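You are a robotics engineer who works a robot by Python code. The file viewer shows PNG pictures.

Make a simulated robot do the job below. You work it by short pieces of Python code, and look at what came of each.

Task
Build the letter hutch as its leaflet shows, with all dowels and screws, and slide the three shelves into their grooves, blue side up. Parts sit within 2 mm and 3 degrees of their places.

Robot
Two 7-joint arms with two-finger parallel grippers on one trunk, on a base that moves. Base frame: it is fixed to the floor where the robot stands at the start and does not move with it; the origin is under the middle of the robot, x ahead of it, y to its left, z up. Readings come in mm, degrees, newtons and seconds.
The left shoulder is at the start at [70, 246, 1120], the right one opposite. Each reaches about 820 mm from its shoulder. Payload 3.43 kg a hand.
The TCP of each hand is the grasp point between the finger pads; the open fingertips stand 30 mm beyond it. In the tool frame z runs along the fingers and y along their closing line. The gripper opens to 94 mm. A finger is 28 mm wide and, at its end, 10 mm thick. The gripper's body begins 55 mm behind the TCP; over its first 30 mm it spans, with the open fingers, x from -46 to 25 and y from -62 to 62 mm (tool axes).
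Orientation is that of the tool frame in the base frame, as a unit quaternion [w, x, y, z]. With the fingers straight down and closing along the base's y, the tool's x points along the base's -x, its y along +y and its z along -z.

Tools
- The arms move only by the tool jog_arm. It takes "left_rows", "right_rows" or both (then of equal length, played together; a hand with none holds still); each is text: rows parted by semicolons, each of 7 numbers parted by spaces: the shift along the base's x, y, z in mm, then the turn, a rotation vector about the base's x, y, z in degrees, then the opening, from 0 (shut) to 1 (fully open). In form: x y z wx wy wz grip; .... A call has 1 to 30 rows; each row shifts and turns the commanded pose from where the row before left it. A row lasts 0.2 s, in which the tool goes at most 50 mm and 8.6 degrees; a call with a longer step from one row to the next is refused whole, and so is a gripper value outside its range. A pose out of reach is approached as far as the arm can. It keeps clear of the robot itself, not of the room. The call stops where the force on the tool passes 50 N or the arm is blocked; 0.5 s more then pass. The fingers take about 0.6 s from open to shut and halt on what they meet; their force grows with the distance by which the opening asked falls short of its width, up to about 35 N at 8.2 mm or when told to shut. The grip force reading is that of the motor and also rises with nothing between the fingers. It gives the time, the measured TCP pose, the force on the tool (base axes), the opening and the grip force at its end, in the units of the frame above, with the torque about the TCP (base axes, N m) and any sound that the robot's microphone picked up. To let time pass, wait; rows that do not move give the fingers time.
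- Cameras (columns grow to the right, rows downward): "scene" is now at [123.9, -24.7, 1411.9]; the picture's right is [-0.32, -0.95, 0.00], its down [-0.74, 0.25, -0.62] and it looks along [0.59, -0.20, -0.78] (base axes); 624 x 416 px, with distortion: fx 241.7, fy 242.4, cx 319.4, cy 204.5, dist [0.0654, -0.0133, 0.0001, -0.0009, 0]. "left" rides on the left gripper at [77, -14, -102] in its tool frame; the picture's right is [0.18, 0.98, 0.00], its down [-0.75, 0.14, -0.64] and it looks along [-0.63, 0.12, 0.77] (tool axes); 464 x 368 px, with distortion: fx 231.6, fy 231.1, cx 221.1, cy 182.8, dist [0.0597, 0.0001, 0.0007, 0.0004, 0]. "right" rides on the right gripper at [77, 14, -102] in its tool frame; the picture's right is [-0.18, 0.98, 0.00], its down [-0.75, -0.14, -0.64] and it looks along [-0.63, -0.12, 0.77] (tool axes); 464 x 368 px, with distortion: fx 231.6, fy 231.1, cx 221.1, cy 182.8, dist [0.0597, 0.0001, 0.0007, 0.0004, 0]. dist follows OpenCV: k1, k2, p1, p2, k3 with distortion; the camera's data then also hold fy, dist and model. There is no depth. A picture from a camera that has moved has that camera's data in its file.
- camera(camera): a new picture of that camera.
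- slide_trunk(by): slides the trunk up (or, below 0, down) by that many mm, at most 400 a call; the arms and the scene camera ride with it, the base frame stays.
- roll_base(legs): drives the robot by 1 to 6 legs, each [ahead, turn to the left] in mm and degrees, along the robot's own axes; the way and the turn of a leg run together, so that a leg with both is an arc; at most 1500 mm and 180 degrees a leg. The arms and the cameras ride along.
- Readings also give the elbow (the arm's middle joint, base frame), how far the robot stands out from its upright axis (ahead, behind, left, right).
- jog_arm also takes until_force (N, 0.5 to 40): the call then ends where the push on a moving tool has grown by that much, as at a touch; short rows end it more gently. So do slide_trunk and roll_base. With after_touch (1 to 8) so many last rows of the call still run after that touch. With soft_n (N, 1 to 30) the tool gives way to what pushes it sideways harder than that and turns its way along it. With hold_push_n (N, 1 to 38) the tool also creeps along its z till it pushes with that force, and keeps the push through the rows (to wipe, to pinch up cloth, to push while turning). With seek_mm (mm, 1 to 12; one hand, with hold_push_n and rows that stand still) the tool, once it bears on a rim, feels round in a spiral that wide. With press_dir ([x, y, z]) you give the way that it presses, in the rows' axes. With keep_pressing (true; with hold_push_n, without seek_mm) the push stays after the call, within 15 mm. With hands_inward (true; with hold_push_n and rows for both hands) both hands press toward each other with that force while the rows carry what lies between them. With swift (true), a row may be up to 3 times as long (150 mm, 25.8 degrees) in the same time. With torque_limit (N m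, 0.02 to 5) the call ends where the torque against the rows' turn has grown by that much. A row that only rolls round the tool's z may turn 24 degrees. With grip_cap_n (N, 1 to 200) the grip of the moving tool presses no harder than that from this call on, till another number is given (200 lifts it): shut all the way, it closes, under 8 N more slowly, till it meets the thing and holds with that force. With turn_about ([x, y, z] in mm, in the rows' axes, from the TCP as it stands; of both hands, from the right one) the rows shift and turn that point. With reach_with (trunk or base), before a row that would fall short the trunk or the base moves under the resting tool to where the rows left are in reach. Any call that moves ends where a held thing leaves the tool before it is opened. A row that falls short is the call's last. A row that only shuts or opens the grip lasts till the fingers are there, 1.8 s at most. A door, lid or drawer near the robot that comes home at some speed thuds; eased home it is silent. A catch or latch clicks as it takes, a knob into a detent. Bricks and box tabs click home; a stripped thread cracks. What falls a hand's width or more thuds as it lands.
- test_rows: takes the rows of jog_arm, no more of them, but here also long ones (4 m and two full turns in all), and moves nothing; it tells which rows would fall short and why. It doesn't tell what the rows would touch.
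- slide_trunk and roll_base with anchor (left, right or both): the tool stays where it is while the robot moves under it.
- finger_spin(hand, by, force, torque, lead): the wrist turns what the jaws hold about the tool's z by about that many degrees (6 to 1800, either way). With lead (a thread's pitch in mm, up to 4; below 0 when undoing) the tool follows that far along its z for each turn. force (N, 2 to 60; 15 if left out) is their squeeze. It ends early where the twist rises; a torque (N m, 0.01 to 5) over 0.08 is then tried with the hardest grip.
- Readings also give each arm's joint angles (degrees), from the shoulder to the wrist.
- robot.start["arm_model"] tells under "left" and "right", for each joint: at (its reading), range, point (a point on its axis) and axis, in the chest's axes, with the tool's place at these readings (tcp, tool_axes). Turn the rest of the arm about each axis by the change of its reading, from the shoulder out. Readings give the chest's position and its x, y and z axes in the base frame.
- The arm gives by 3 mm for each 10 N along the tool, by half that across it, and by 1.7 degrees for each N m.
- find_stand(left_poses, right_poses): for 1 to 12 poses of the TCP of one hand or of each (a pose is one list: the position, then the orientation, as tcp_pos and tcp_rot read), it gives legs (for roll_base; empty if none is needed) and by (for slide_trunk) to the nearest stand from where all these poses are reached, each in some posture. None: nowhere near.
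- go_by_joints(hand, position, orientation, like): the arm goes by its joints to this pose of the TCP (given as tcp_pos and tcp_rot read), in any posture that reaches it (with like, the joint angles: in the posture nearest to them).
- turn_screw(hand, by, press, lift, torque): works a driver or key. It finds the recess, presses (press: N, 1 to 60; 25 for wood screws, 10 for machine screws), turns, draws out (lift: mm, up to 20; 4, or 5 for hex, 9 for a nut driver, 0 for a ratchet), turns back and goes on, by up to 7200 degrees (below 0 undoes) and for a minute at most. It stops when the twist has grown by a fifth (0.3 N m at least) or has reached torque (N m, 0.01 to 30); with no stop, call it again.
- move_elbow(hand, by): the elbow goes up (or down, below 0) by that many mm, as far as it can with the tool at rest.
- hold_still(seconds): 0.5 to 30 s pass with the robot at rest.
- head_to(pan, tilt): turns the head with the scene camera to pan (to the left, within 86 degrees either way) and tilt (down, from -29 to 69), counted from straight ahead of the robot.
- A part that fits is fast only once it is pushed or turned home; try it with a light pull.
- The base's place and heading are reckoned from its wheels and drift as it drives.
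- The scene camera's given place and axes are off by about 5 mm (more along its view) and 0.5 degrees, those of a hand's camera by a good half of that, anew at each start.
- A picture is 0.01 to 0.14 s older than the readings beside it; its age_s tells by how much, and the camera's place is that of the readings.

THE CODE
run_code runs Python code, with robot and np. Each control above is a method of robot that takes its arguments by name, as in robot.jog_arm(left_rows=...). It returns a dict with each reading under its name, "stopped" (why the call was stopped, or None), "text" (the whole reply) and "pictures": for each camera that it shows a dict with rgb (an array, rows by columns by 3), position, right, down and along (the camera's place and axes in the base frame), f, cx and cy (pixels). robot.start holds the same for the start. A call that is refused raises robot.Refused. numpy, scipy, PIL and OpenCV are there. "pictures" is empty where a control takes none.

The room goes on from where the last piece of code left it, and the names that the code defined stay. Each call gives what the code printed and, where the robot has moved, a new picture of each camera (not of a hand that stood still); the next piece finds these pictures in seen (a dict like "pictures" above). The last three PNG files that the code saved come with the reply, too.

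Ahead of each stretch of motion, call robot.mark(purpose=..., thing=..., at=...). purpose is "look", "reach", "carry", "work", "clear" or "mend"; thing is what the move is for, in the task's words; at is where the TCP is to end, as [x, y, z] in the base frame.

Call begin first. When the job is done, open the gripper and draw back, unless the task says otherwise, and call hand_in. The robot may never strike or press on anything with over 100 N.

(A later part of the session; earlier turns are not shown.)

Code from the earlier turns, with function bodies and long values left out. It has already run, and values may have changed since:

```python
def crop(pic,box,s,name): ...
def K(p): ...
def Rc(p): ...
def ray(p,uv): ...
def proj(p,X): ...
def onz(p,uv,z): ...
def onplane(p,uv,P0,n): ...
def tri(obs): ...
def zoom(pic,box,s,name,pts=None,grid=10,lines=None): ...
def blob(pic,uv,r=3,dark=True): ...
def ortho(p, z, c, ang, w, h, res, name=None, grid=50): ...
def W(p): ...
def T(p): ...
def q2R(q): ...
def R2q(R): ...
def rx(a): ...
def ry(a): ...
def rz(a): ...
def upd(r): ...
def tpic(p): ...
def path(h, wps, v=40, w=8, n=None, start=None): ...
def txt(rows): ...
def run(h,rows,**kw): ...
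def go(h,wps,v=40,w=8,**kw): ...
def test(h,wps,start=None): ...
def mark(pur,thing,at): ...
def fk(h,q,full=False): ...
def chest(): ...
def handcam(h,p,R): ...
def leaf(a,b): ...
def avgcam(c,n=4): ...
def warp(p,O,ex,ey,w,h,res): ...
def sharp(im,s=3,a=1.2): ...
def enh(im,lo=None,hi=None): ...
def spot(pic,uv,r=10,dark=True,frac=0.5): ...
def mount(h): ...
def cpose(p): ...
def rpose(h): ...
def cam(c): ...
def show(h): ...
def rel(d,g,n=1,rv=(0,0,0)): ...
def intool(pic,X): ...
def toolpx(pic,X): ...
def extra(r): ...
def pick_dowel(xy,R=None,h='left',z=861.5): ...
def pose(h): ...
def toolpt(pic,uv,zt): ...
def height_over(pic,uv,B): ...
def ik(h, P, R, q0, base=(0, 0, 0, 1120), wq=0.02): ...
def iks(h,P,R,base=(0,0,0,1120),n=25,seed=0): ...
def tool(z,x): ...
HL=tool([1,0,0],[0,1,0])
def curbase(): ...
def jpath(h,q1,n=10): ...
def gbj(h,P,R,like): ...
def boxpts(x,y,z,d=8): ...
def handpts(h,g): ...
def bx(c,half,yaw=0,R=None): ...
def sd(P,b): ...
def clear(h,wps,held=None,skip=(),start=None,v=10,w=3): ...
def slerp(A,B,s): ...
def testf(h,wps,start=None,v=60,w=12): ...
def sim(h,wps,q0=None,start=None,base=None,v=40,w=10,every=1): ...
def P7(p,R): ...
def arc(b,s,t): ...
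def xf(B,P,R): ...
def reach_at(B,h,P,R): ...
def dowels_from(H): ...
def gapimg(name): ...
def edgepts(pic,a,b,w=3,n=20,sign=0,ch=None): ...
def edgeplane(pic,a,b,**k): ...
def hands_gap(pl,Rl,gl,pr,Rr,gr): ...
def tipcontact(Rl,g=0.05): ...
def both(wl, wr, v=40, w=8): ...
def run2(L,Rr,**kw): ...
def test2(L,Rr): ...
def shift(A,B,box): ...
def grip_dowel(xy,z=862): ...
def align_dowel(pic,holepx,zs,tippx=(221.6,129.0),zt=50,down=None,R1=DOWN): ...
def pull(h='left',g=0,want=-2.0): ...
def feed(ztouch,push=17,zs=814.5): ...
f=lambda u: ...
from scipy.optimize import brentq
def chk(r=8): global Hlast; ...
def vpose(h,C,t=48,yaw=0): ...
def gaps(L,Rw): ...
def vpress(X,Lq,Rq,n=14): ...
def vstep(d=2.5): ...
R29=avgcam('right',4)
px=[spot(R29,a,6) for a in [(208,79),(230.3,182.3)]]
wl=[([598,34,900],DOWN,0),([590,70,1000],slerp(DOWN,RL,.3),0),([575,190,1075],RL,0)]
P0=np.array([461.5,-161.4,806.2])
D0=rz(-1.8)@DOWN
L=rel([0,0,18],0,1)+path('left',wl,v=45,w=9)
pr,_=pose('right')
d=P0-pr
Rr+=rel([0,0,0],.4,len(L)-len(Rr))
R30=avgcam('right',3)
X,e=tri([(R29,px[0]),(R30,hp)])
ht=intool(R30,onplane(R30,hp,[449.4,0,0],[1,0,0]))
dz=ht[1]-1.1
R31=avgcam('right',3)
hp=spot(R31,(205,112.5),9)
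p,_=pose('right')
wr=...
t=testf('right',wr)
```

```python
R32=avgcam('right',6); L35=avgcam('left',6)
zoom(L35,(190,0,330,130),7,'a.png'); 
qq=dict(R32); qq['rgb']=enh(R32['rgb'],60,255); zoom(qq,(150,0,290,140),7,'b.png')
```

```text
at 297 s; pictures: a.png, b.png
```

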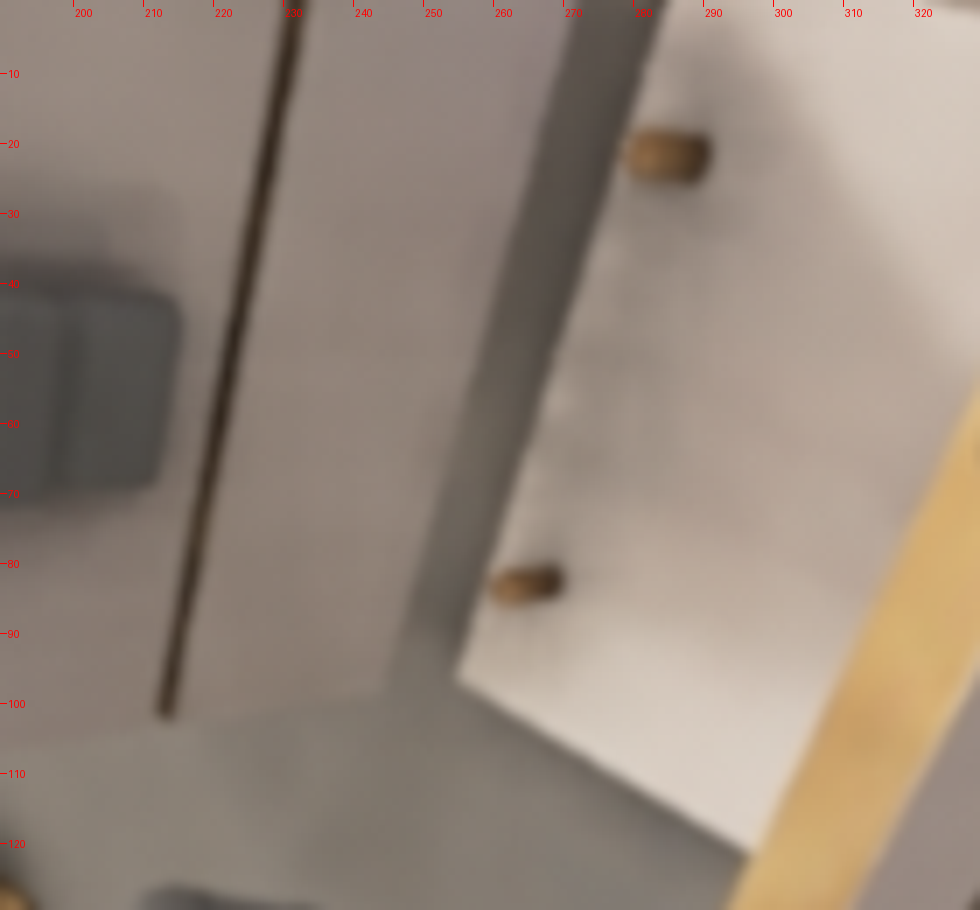

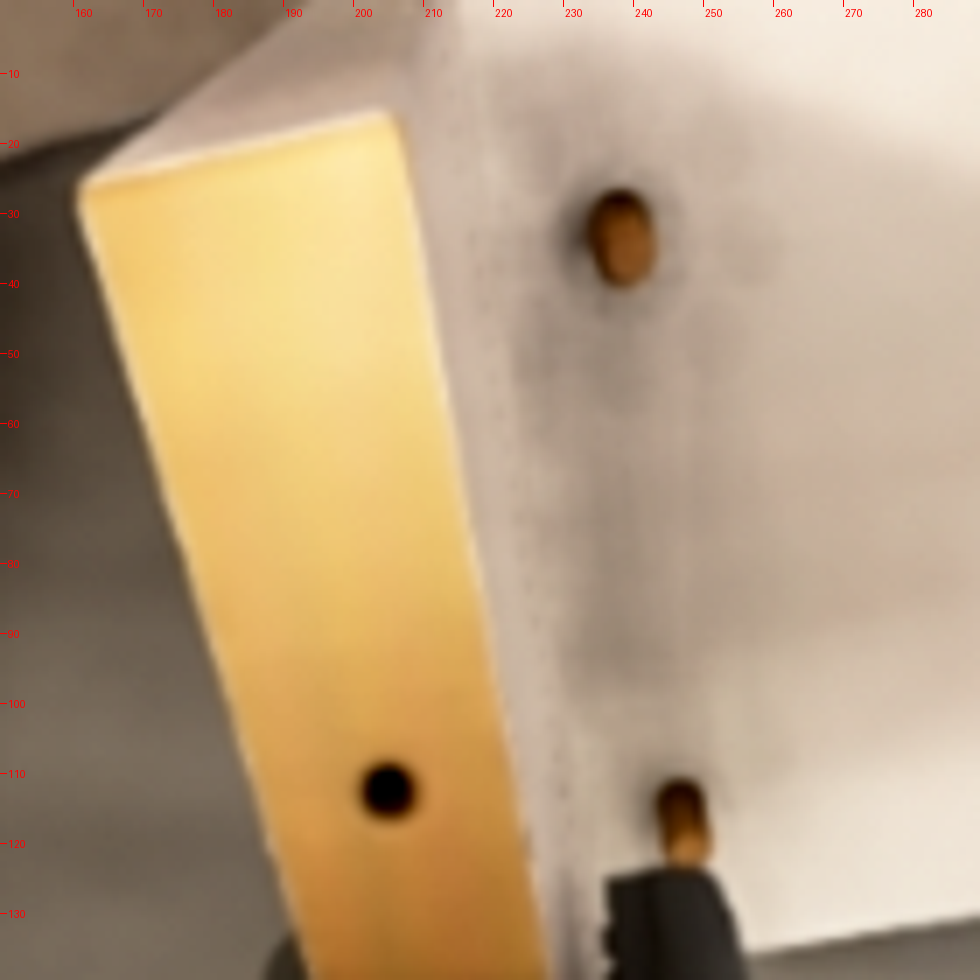

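```python
bp=[(238.0,31.0),(246.6,113.9)]; tp=[(238.7,36.2),(247.8,120.8)]
for nm,P,z in (('base',bp,812.5),('top',tp,832.7)):
    H=onz(R32,P,z); print(nm,H,np.linalg.norm(H[0]-H[1]),intool(R32,H).round(2).tolist())
for i,(a,b) in enumerate(zip(tp,[(281.3,21.8),(261.8,83.4)])): print('tri',tri([(R32,a),(L35,b)]))
HLft=onz(L35,[(281.3,21.8),(261.8,83.4)],834.7); print('left cam tops',HLft,np.linalg.norm(HLft[0]-HLft[1]))
p,R=R32['tcp']; print(p,R.round(4))
# panel's left face plane from the right hand's pose
F0=p+R@np.array([0,7,0]); print('rear bottom corner (left cam)',onplane(L35,(244.5,98.5),F0,R[:,1]),'groove end',onplane(L35,(213.2,102),F0,R[:,1]),' expected',p+R@np.array([-69.4,7,127]),p+R@np.array([-69.4,7,57]))
n,P=edgeplane(R32,(164,22.5),(187,3.5),w=2.5); nt=n@R; print('edge normal in tool',nt, 'x-slope',-nt[2]/nt[0])
print('bottom edge',onplane(L35,[(271,0),(257,50),(246,93)],F0,R[:,1]))
```

```text
base [[518.9   31.42 812.5 ]
 [599.01  27.84 812.5 ]] 80.19269796548124 [[41.66, 23.58, 155.51], [-38.52, 22.75, 155.81]]
top [[519.76  30.84 832.7 ]
 [597.9   27.69 832.7 ]] 78.20174570960087 [[40.71, 22.97, 135.31], [-37.49, 22.5, 135.6]]
tri (array([518.5 ,  30.82, 836.39]), [array([-0.04, -0.97]), array([-0.28,  0.6 ])])
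tri (array([596.41,  27.67, 835.51]), [array([ 0. , -0.1]), array([-0.05,  0.06])])
left cam tops [[517.95  29.78 834.7 ]
 [596.56  27.15 834.7 ]] 78.64957233654795
[559.17   6.91 968.23] [[-1.    0.03  0.  ]
 [ 0.03  1.   -0.  ]
 [-0.   -0.   -1.  ]]
rear bottom corner (left cam) [624.95  11.29 847.74] groove end [622.51  11.59 917.4 ]  expected [629.23  11.13 841.47] [628.97  11.35 911.47]
edge normal in tool [-0.95  0.32  0.01] x-slope 0.006445503610248706
bottom edge [[499.5   15.61 849.68]
 [554.47  13.72 850.04]
 [615.89  11.61 847.83]]
at 297 s; pictures: none, as the robot has not moved
```

```python
def ln(pic,A,B,n=12): return proj(pic,np.linspace(A,B,n))
tf=lambda X:p+np.array(X,float)@R.T
lines=[ln(L35,tf([70,7,-13]),tf([-69,7,-13])),ln(L35,tf([70,-7,-13]),tf([-69,-7,-13])),ln(L35,tf([70,7,128]),tf([-69,7,128])),ln(L35,tf([-69,7,-13]),tf([-69,7,128])),ln(L35,tf([70,7,57.5]),tf([-69,7,57.5])),
 ln(L35,tf([12,9.5,30]),tf([-12,9.5,30])),ln(L35,tf([12,19.5,30]),tf([-12,19.5,30])),ln(L35,tf([12,19.5,30]),tf([12,19.5,14])),ln(L35,tf([-12,19.5,30]),tf([-12,19.5,14]))]
zoom(L35,(120,0,300,130),6,'a.png',lines=lines)
```

```text
at 297 s; pictures: a.png
```

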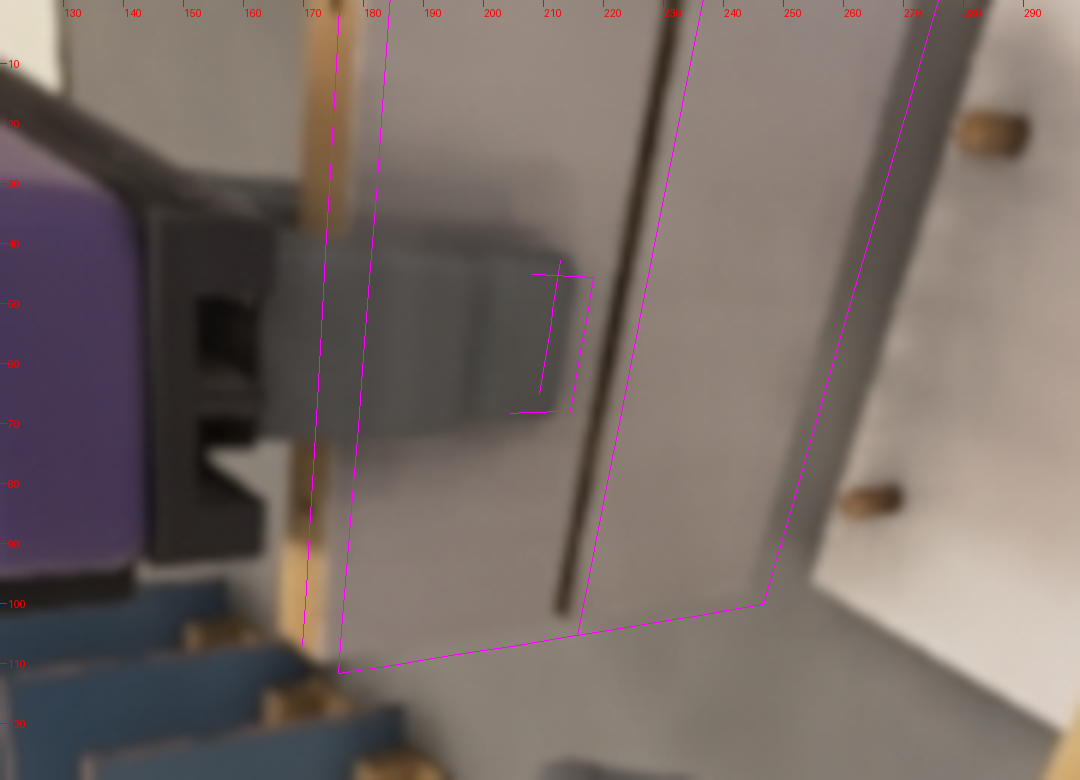

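```python
for a,b in (((162.5,35),(188,120)),((207,25),(227,135))):
    P=edgepts(R32,a,b,w=3); X=np.array([toolpt(R32,x,-13) for x in P]); c=np.polyfit(X[:,0],X[:,1],1); print('edge slope deg',np.degrees(c[0]).round(2),'y0',c[1].round(2))
mark('work','right side panel onto its dowels',[559.5,29,940])
d=R@np.array([0.2,22.2,0]); d[2]=-5
run('right',rel(d,0,2,rv=[0,0,-0.4])); show('right')
R33=avgcam('right',4); L36=avgcam('left',4)
qq=dict(R33); qq['rgb']=enh(R33['rgb'],60,255); zoom(qq,(150,0,290,140),7,'b.png'); zoom(L36,(190,0,330,130),7,'a.png')
```

```text
edge slope deg 0.11 y0 -6.61
edge slope deg 0.63 y0 7.81
right pos [559.59  29.08 963.42] read [559.92  28.66 963.9 ] z [0.004, -0.002, -1.0] y [0.036, 0.999, -0.002] F [-0.47 -0.72 -2.5 ] Tq [-0.01 -0.03  0.  ] open 19.0 34.8 
   j [73.8, 29.9, 100.1, 99.7, 37.8, 115.6, -137.6] elb [ 463.29 -294.43 1140.5 ] stop None
at 298 s; pictures: scene, right, b.png, a.png
```

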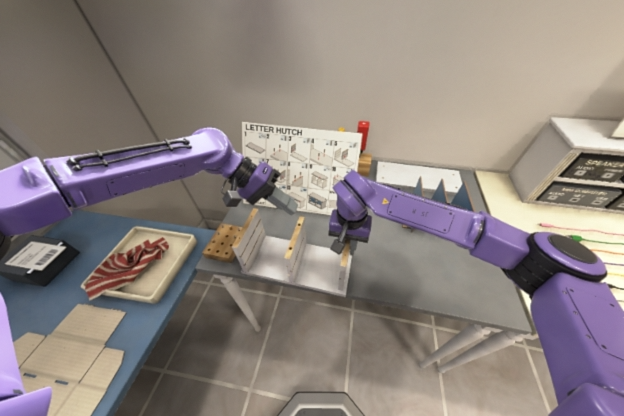

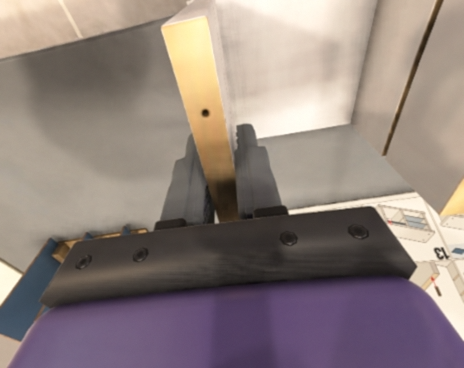

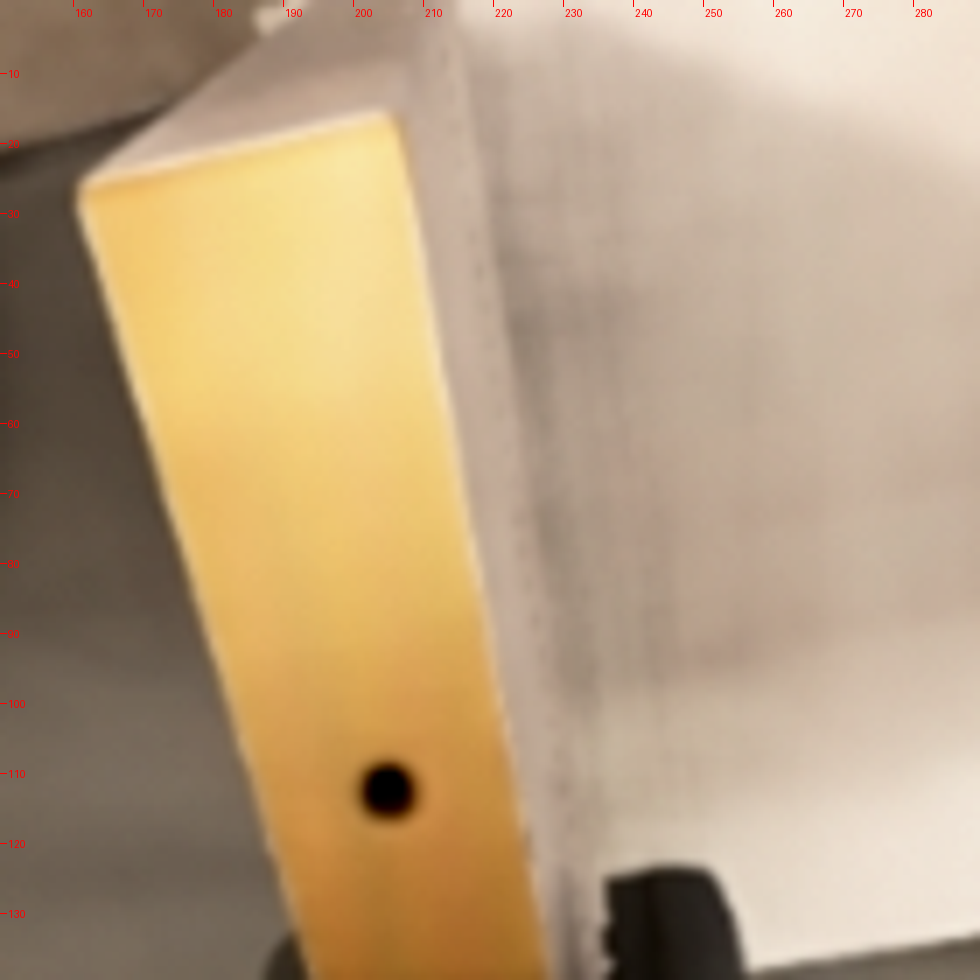

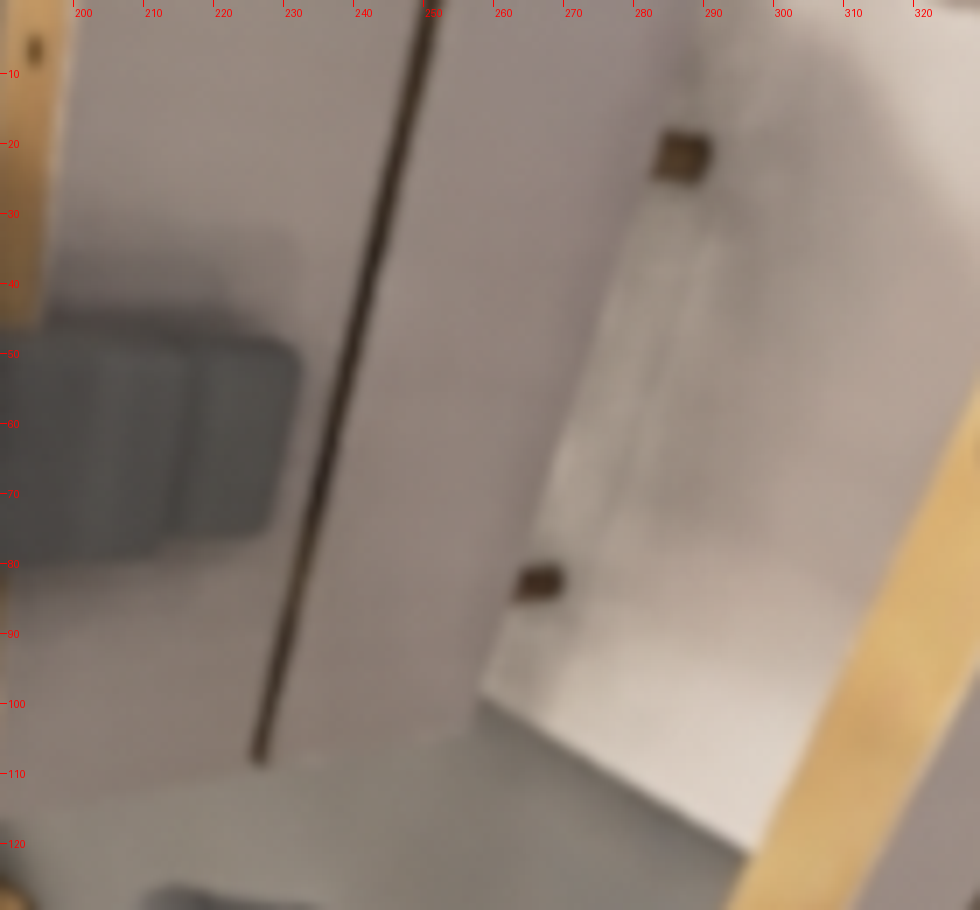

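```python
def fitline(pic,a,b,z,**k):
    P=edgepts(pic,a,b,**k); X=onz(pic,P,z)[:,:2]; 
    for _ in range(3):
        c=X.mean(0); t=np.linalg.svd(X-c)[2][0]; n=np.array([-t[1],t[0]]); e=np.abs((X-c)@n); X=X[e<max(2.5*np.median(e),.1)]
    return c,t,P
def inter(l1,l2):
    s=np.linalg.solve(np.c_[l1[1],-l2[1]],l2[0]-l1[0]); return l1[0]+s[0]*l1[1]
out=[]
for pic,e1,e2 in ((R32,((268,134),(362,119)),((373,110),(400,15))),(R33,((262,138),(345,125)),((353,115),(376,12)))):
    a=fitline(pic,*e1,812.5,w=4); b=fitline(pic,*e2,812.5,w=4); C=inter(a,b); ang=np.degrees(np.arctan(-a[1][0]/a[1][1])); ang2=np.degrees(np.arctan(b[1][1]/b[1][0])); print(C,ang,ang2); out.append((C,(ang+ang2)/2))
    zoom(pic,(230,0,430,160),4,'a.png' if pic is R32 else 'b.png',pts=np.vstack([a[2],b[2]]))
Hb=onz(R32,bp,812.5); Hn=(Hb-np.r_[out[0][0],812.5])+np.r_[out[1][0],812.5]
print(intool(R33,Hn+[0,0,20]))
```

```text
[634.79 163.49] -2.3732096578791286 -2.5639534948790517
[634.93 163.6 ] -2.5114548794075064 -2.575189978942337
[[ 40.8    0.9  130.28]
 [-39.39   0.19 130.6 ]]
at 298 s; pictures: a.png, b.png
```

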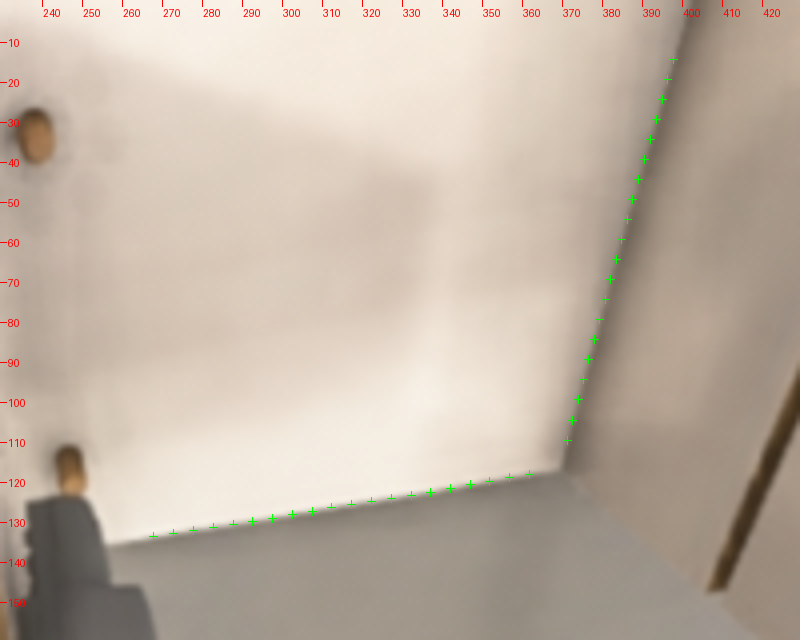

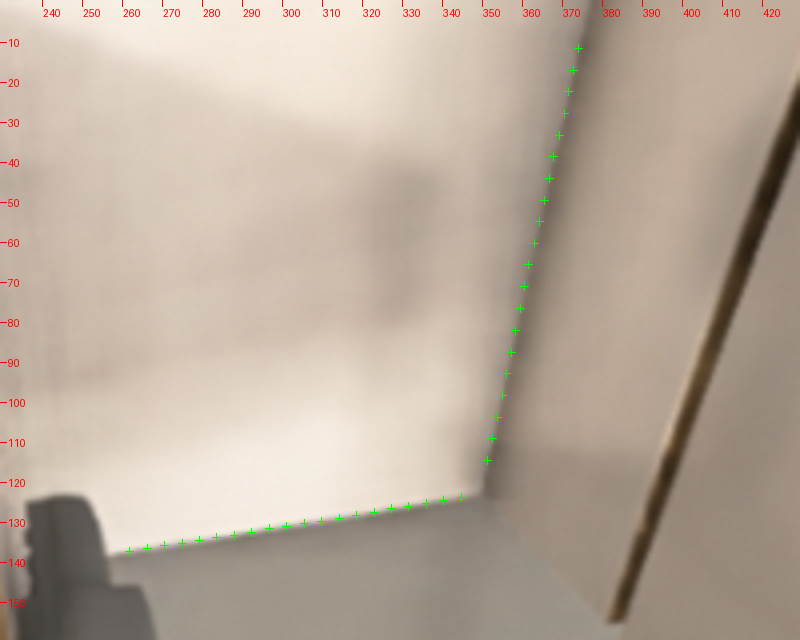

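```python
r=run('right',rel([0.3,0,-16],0,8),until_force=10); show('right')
L37=avgcam('left',3); zoom(L37,(190,0,330,130),7,'a.png')
```

```text
STOP stopped in row 8 (right hand): the force on the tool changed by as much as was asked; the commanded pose now lies on the row's line, as far along as the tool got
right pos [560.32  29.75 954.21] read [559.83  30.02 953.9 ] z [0.004, -0.005, -1.0] y [0.04, 0.999, -0.005] F [ 0.38 -2.1  -1.6 ] Tq [-0.05  0.04 -0.04] open 19.0 34.8 
   j [73.3, 29.7, 99.4, 99.2, 37.6, 114.5, -137.0] elb [ 463.54 -286.73 1133.9 ] stop stopped in row 8 (right hand): the force on the tool changed by as much as was asked; the commanded pose now lies on the row's line, as far along as the tool got
at 301 s; pictures: scene, right, a.png
```

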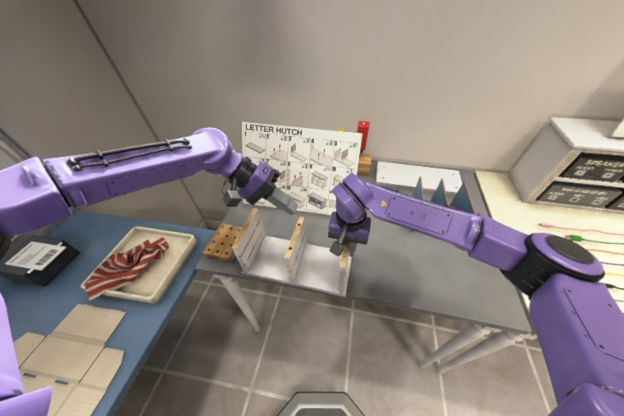

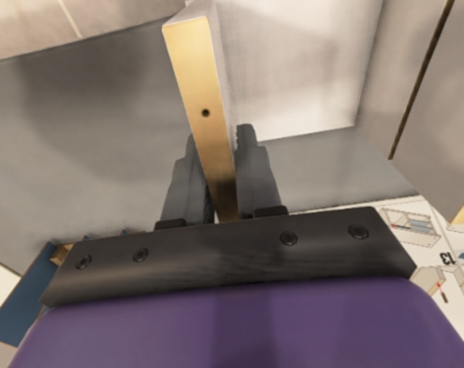

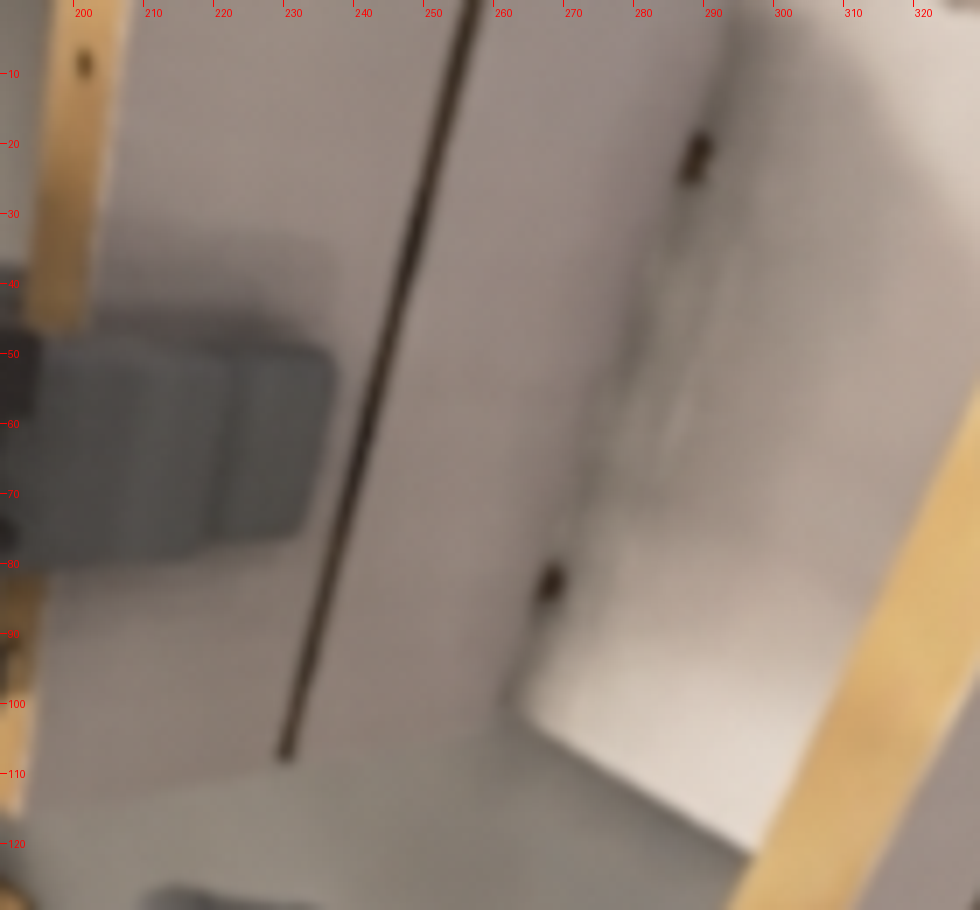

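```python
r=run('right',rel([0,0,0],0,12),hold_push_n=38); print(extra(r)); show('right')
L38=avgcam('left',3); zoom(L38,(190,0,330,130),7,'a.png')
```

```text
[]
right pos [561.08  28.76 949.41] read [561.    29.18 950.2 ] z [0.004, 0.001, -1.0] y [0.043, 0.999, 0.001] F [ 4.09 -8.71 36.2 ] Tq [-0.21  0.25  0.03] open 19.0 35.4 
   j [72.7, 29.6, 99.2, 98.3, 37.9, 113.1, -136.9] elb [ 463.42 -291.7  1129.7 ] stop None
at 304 s; pictures: scene, right, left, a.png
```

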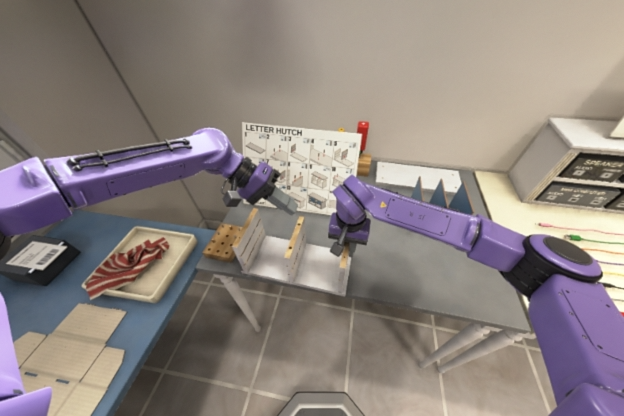

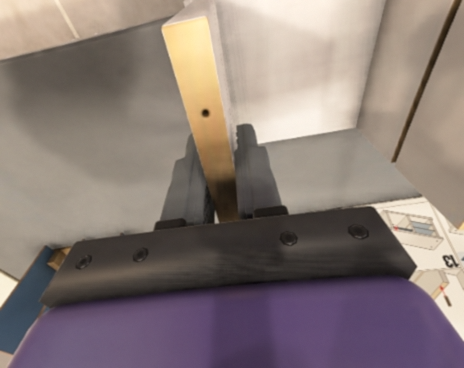

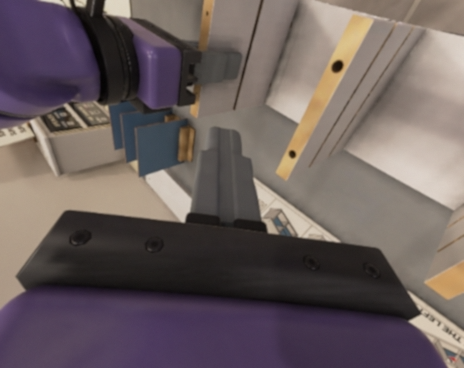

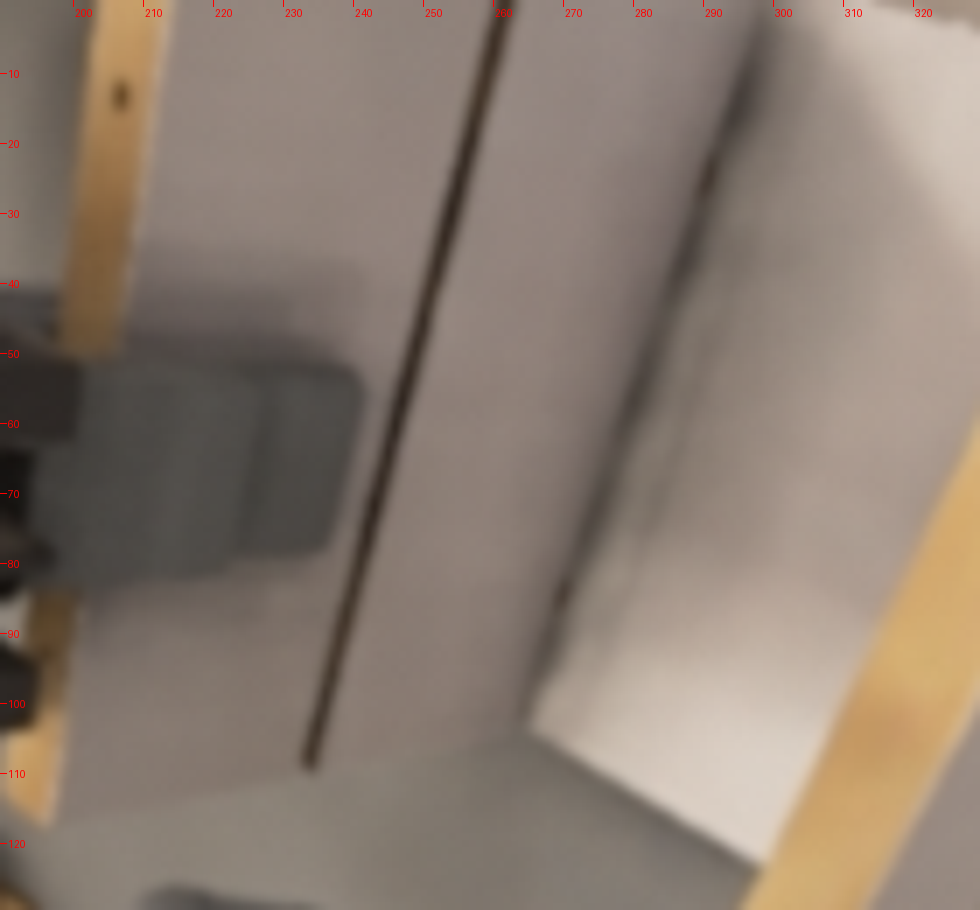

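```python
mark('clear','right side panel',[560,28,1012])
run('right',rel([0,0,14],0,1)+rel([0,0,2],.42,1)+rel([0,0,0],.42,1)+rel([0,0,60],.42,2)); show('right')
Rq0=avgcam('right',3); Lq0=avgcam('left',3)
PL,RL=vpose('left',[588.5,26,965+8],yaw=-2.5); PR,RR=vpose('right',[528.5,28.5,965+8],yaw=-2.5); print(PL,PR)
wl=[([585,110,1035],RL,0),(PL,RL,0,30)]; wr=[([535,8,1018],slerp(D0,RR,.65),0),(PR,RR,0,30)]
L,Rr=both(wl,wr,v=40,w=8); print(test2(L,Rr),gaps(L,Rr))
zoom(Rq0,(150,0,290,200),5,'b.png')
```

```text
right pos [ 559.     31.32 1007.19] read [ 559.34   31.01 1007.  ] z [0.005, 0.002, -1.0] y [0.042, 0.999, 0.002] F [ 1.22 -0.39 -0.3 ] Tq [0.01 0.03 0.01] open 39.3 0.1 
   j [78.7, 29.8, 101.0, 100.5, 40.4, 119.4, -138.4] elb [ 472.19 -292.51 1164.5 ] stop None
[589.14  40.62 999.6 ] [527.86  13.88 999.6 ]
every row is in reach [66, 68, 71, 56, 35, 28, 28]
at 305 s; pictures: scene, right, left, b.png
```

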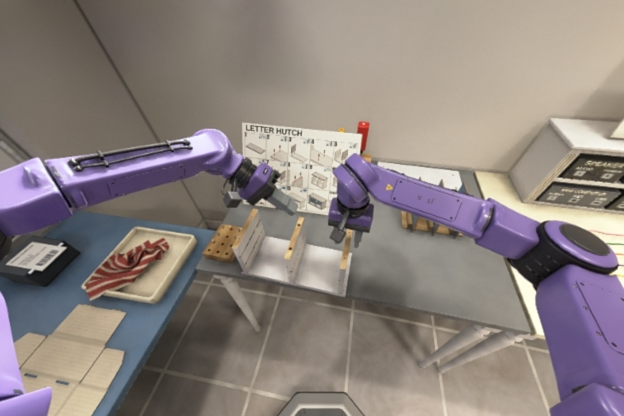

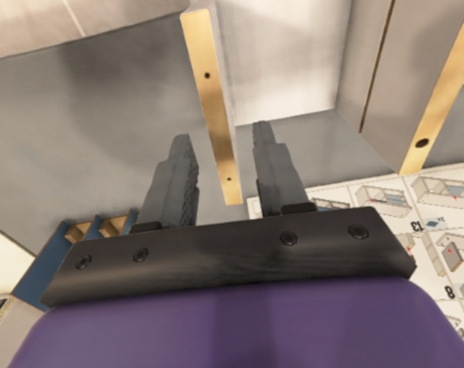

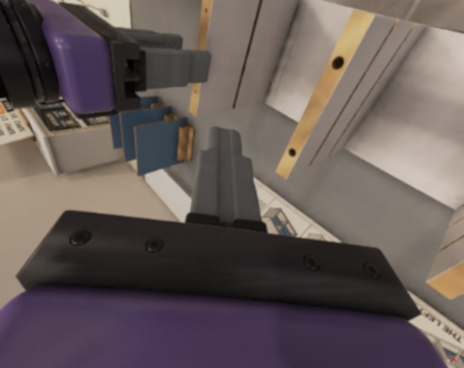

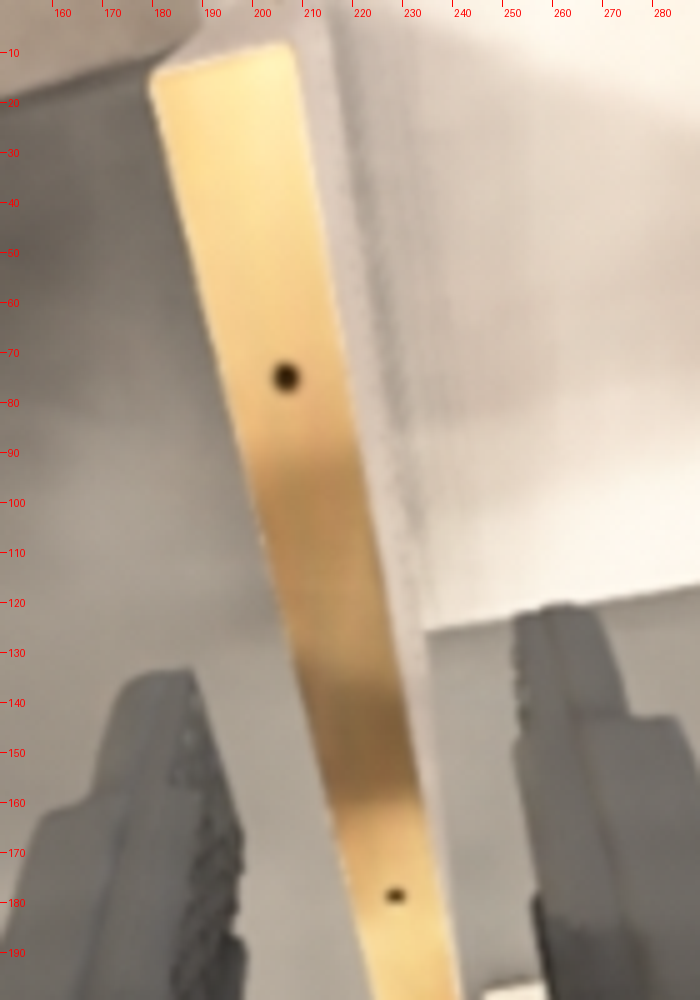

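```python
def holes2(pic,pxs,r=6,lo=900,hi=1000,sp=80):
    px=[spot(pic,a,r) for a in pxs]; z=brentq(lambda z:np.linalg.norm(np.diff(onz(pic,px,z),axis=0))-sp,lo,hi); return onz(pic,px,z)
Hs=holes2(Rq0,[(207,75),(228.6,178.6)]); print(Hs)
mark('work','right side panel: press it home',PR)
run2(L,Rr); Lq=avgcam('left',3); Rq=avgcam('right',3)
a,b=proj(Lq,Hs[0]),proj(Rq,Hs[0]); print(a,b)
zoom(Lq,(140,0,320,180),5,'a.png',pts=[a]); zoom(Rq,(140,40,320,220),5,'b.png',pts=[b])
```

```text
[[519.51  32.19 963.07]
 [599.43  28.61 963.07]]
[291.14  19.26] [197.   131.16]
at 307 s; pictures: scene, right, left, a.png, b.png
```

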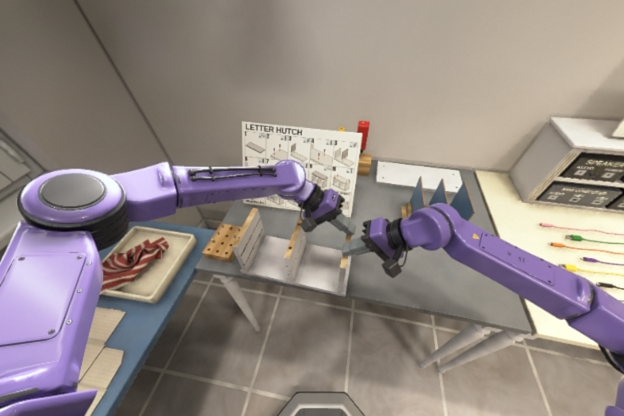

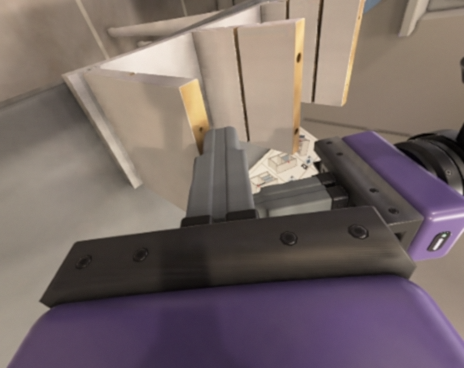

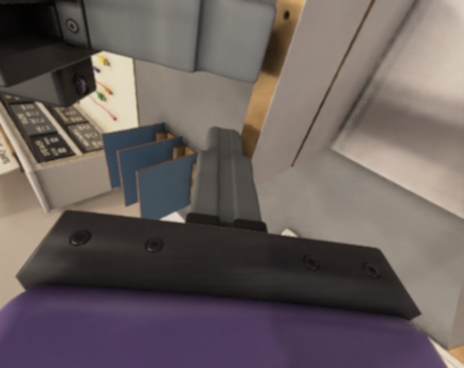

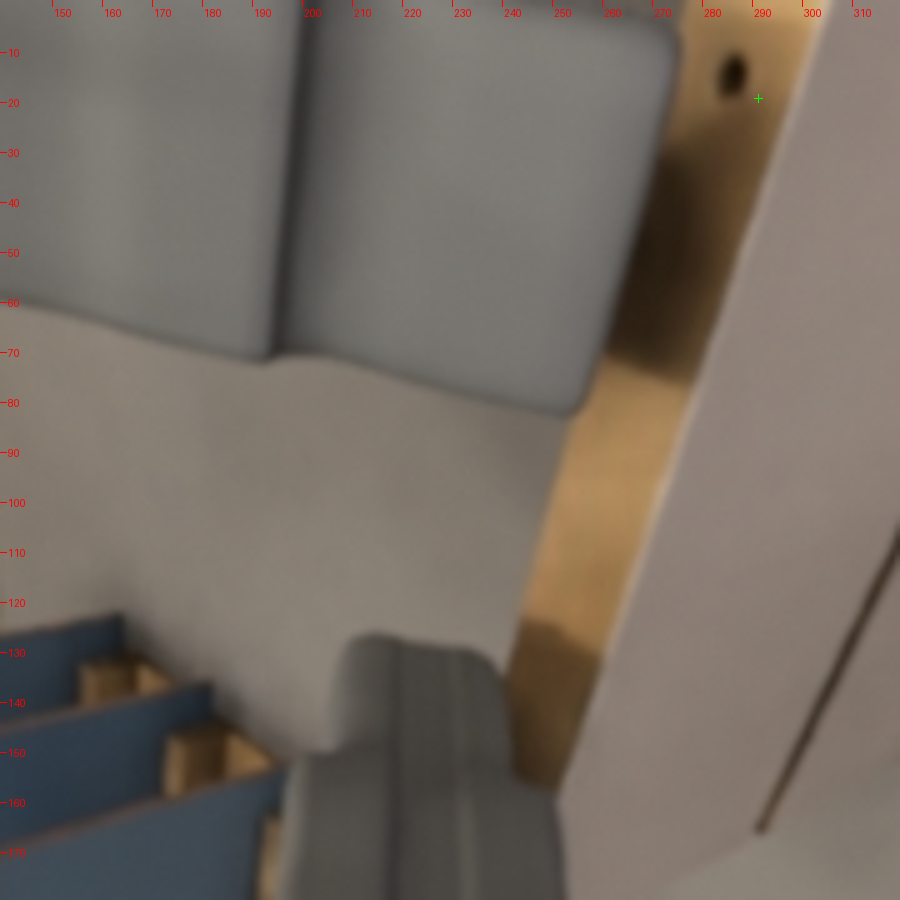

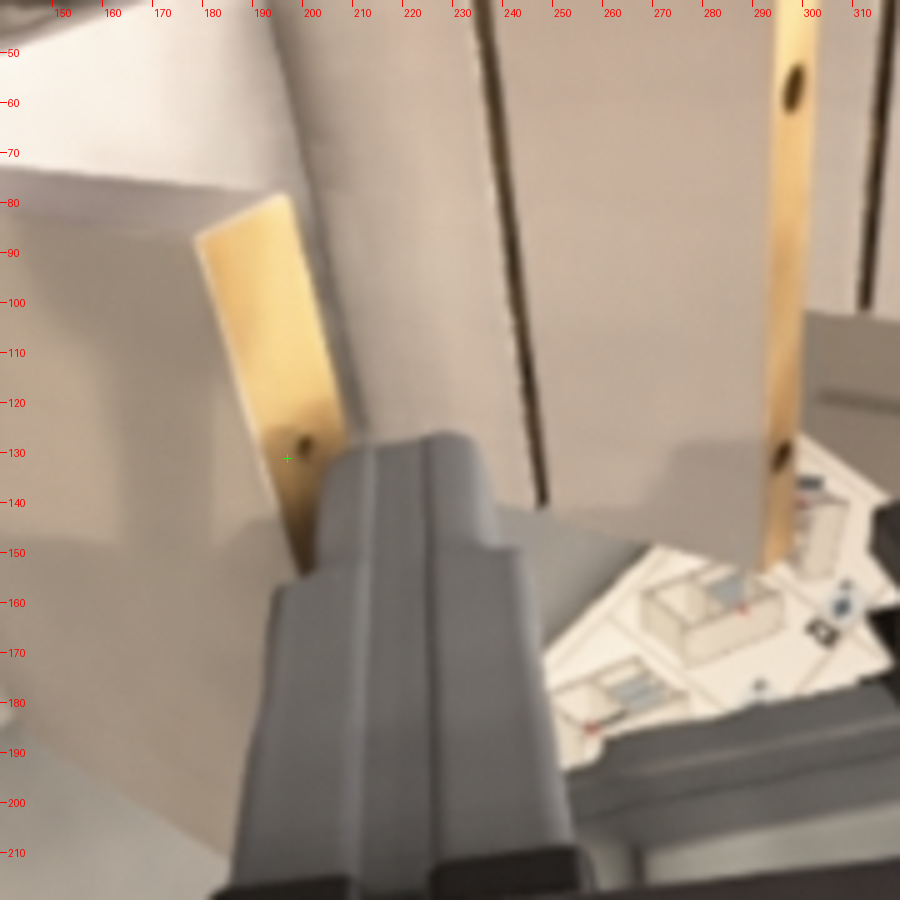

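```python
X,e=tri([(Lq,spot(Lq,(286,15),7)),(Rq,spot(Rq,(200.5,128.7),4))]); print(X,e)
def vpress2(X,Lq,Rq,yaw,n=14):
    ds=[]
    for q,bias in ((Lq,0),(Rq,0.8)):
        p,R=q['tcp']; cc=np.array([0,7,26.]); cc[1]*=-np.sign(R[2,1]); c=p+R@cc
        vv=X[1]+np.tan(np.radians(yaw))*(c[0]-X[0]); ds.append(np.array([0.5,vv-c[1]-bias,X[2]+2.5-(c[2]-4)])); print(c,ds[-1])
    run2(rel(ds[0],0,1),rel(ds[1],0,1))
    r=run2(rel([0,0,0],0,n),rel([0,0,0],0,n),hold_push_n=38,press_dir=[0,0,-1]); print(extra(r),T(r['left_force']),T(r['right_force']),pose('left')[0],pose('right')[0])
    return r
r=vpress2(X,Lq,Rq,-2.55)
```

```text
[517.83  32.15 967.52] [array([ 0.84, -1.13]), array([0.13, 0.78])]
[589.37  25.83 978.03] [ 0.5   3.14 -4.01]
[527.6   27.85 977.23] [ 0.5   3.06 -3.22]
[] [ 1.63  1.05 35.3 ] [ 7.53 -0.64 37.1 ] [588.36  44.05 984.18] [527.74  15.01 983.1 ]
at 311 s; pictures: scene, right, left
```

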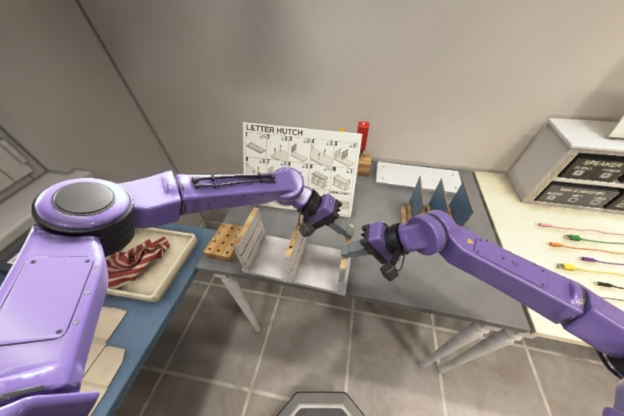

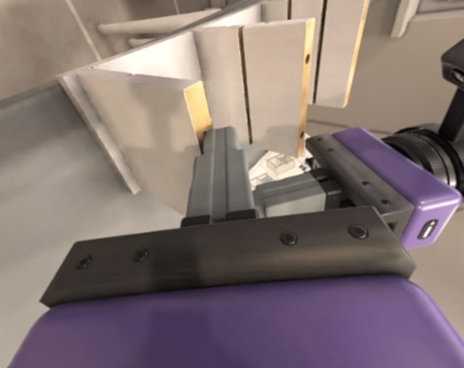

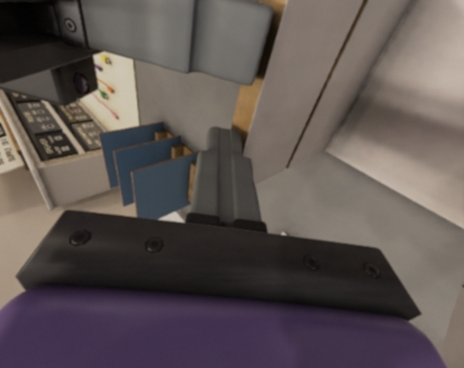

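```python
for i in range(4):
    tot,mx=vstep(2.0 if i<2 else 1.5)
    if tot>80 or mx>44: break
Rq=avgcam('right',3); Lq=avgcam('left',3); zoom(Rq,(40,20,240,220),5,'b.png'); zoom(Lq,(264,0,464,200),5,'a.png')
```

```text
[] [ 1.32  1.1  38.73] [ 5.65 -0.4  37.99] 76.7 [588.72  44.93 982.63] [528.29  14.66 982.4 ]
[] [ 1.52  1.07 40.75] [ 6.29 -0.75 39.92] 80.7 [589.21  44.77 982.73] [527.66  14.38 981.3 ]
at 313 s; pictures: scene, b.png, a.png
```

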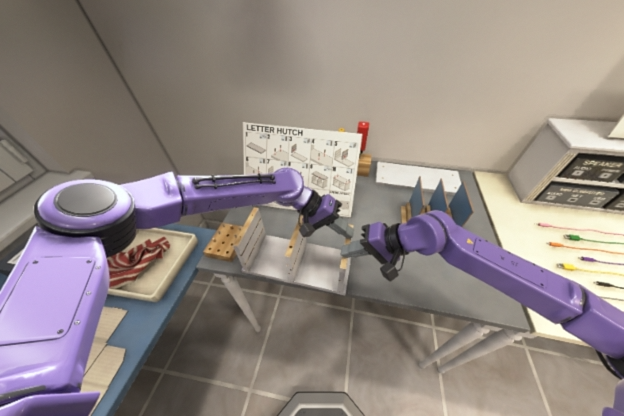

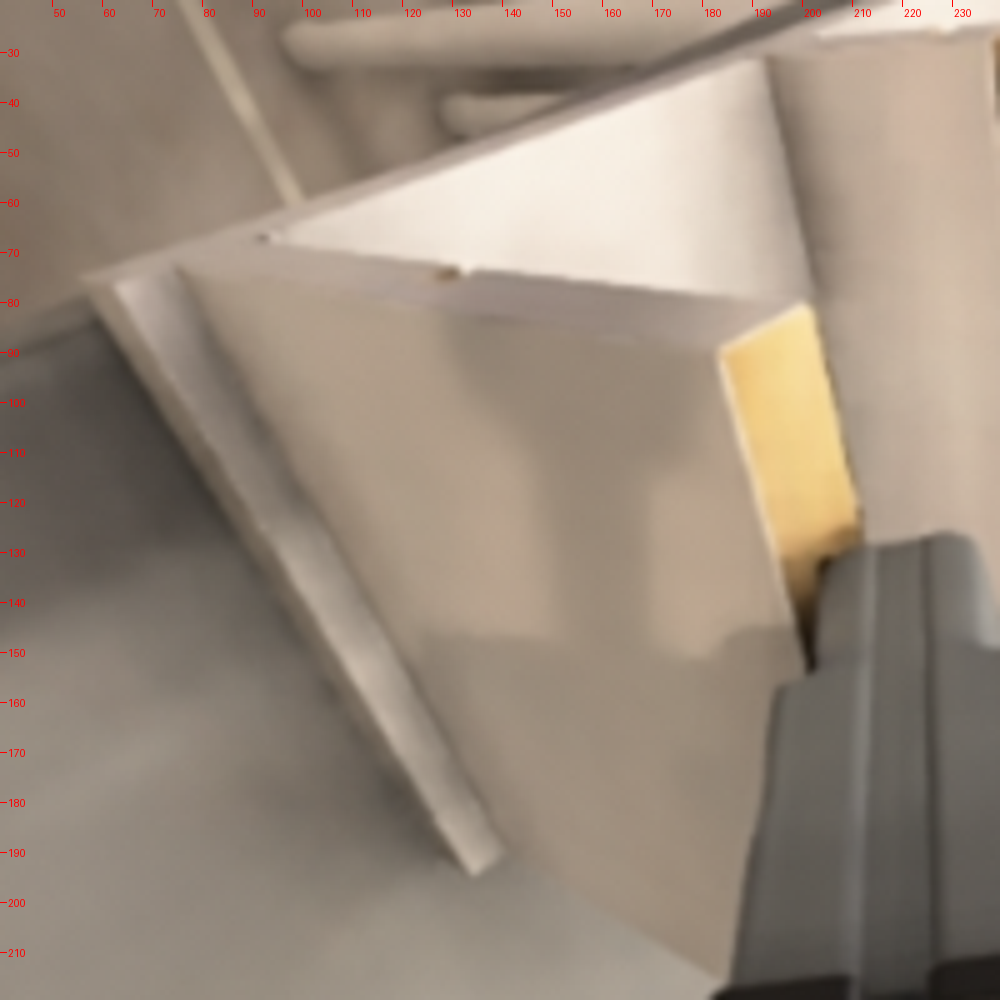

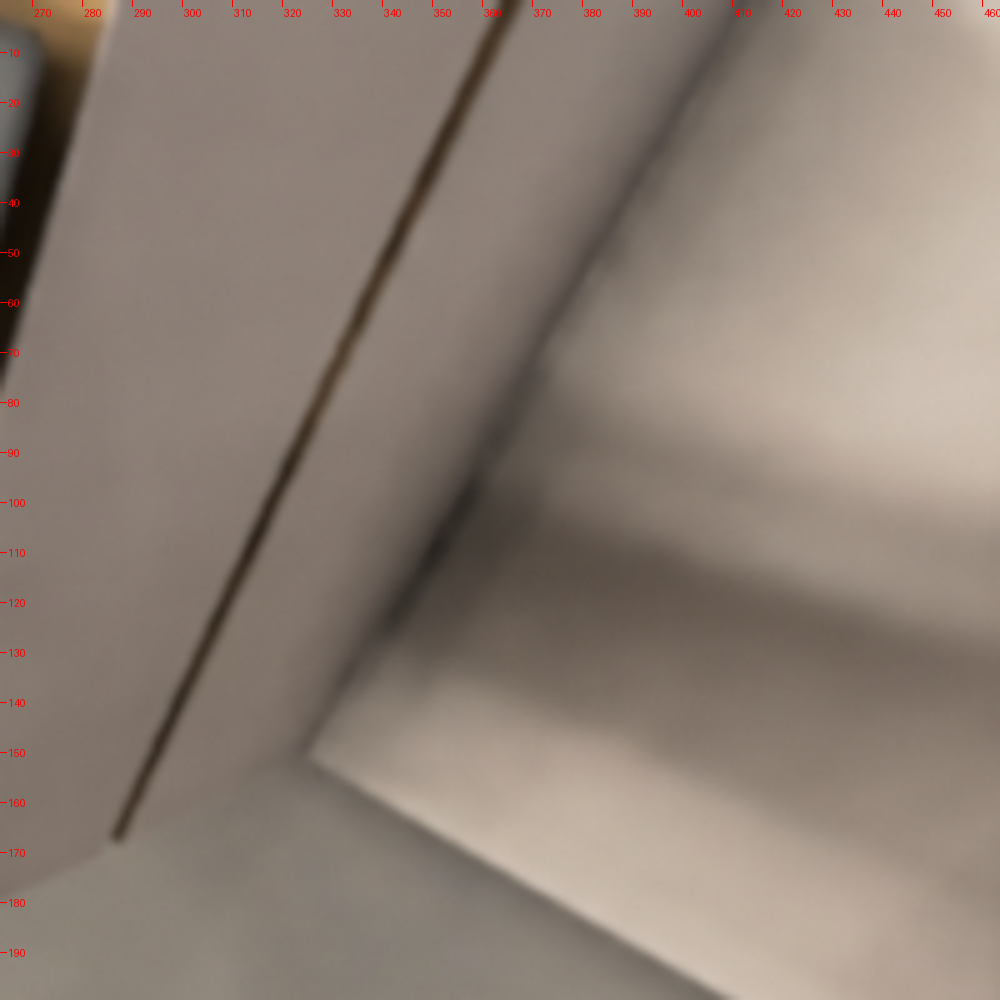

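```python
tot,mx=vstep(1.6)
Rq2=avgcam('right',3); Lq2=avgcam('left',3)
print('board/div',shift(Rq,Rq2,(50,50,110,130)),'panel top',shift(Rq,Rq2,(175,72,205,110)),'| left: board',shift(Lq,Lq2,(335,150,420,200)),'groove',shift(Lq,Lq2,(275,120,315,175)))
```

```text
[] [ 1.46  1.29 43.57] [ 6.93 -0.86 42.05] 85.6 [589.26  44.78 982.66] [527.15  14.46 982.09]
board/div (array([-0.35, -0.07]), 0.998) panel top (array([-0.01,  0.02]), 0.998) | left: board (array([0.17, 0.03]), 0.999) groove (array([ 0.14, -0.03]), 0.996)
at 314 s; pictures: scene
```

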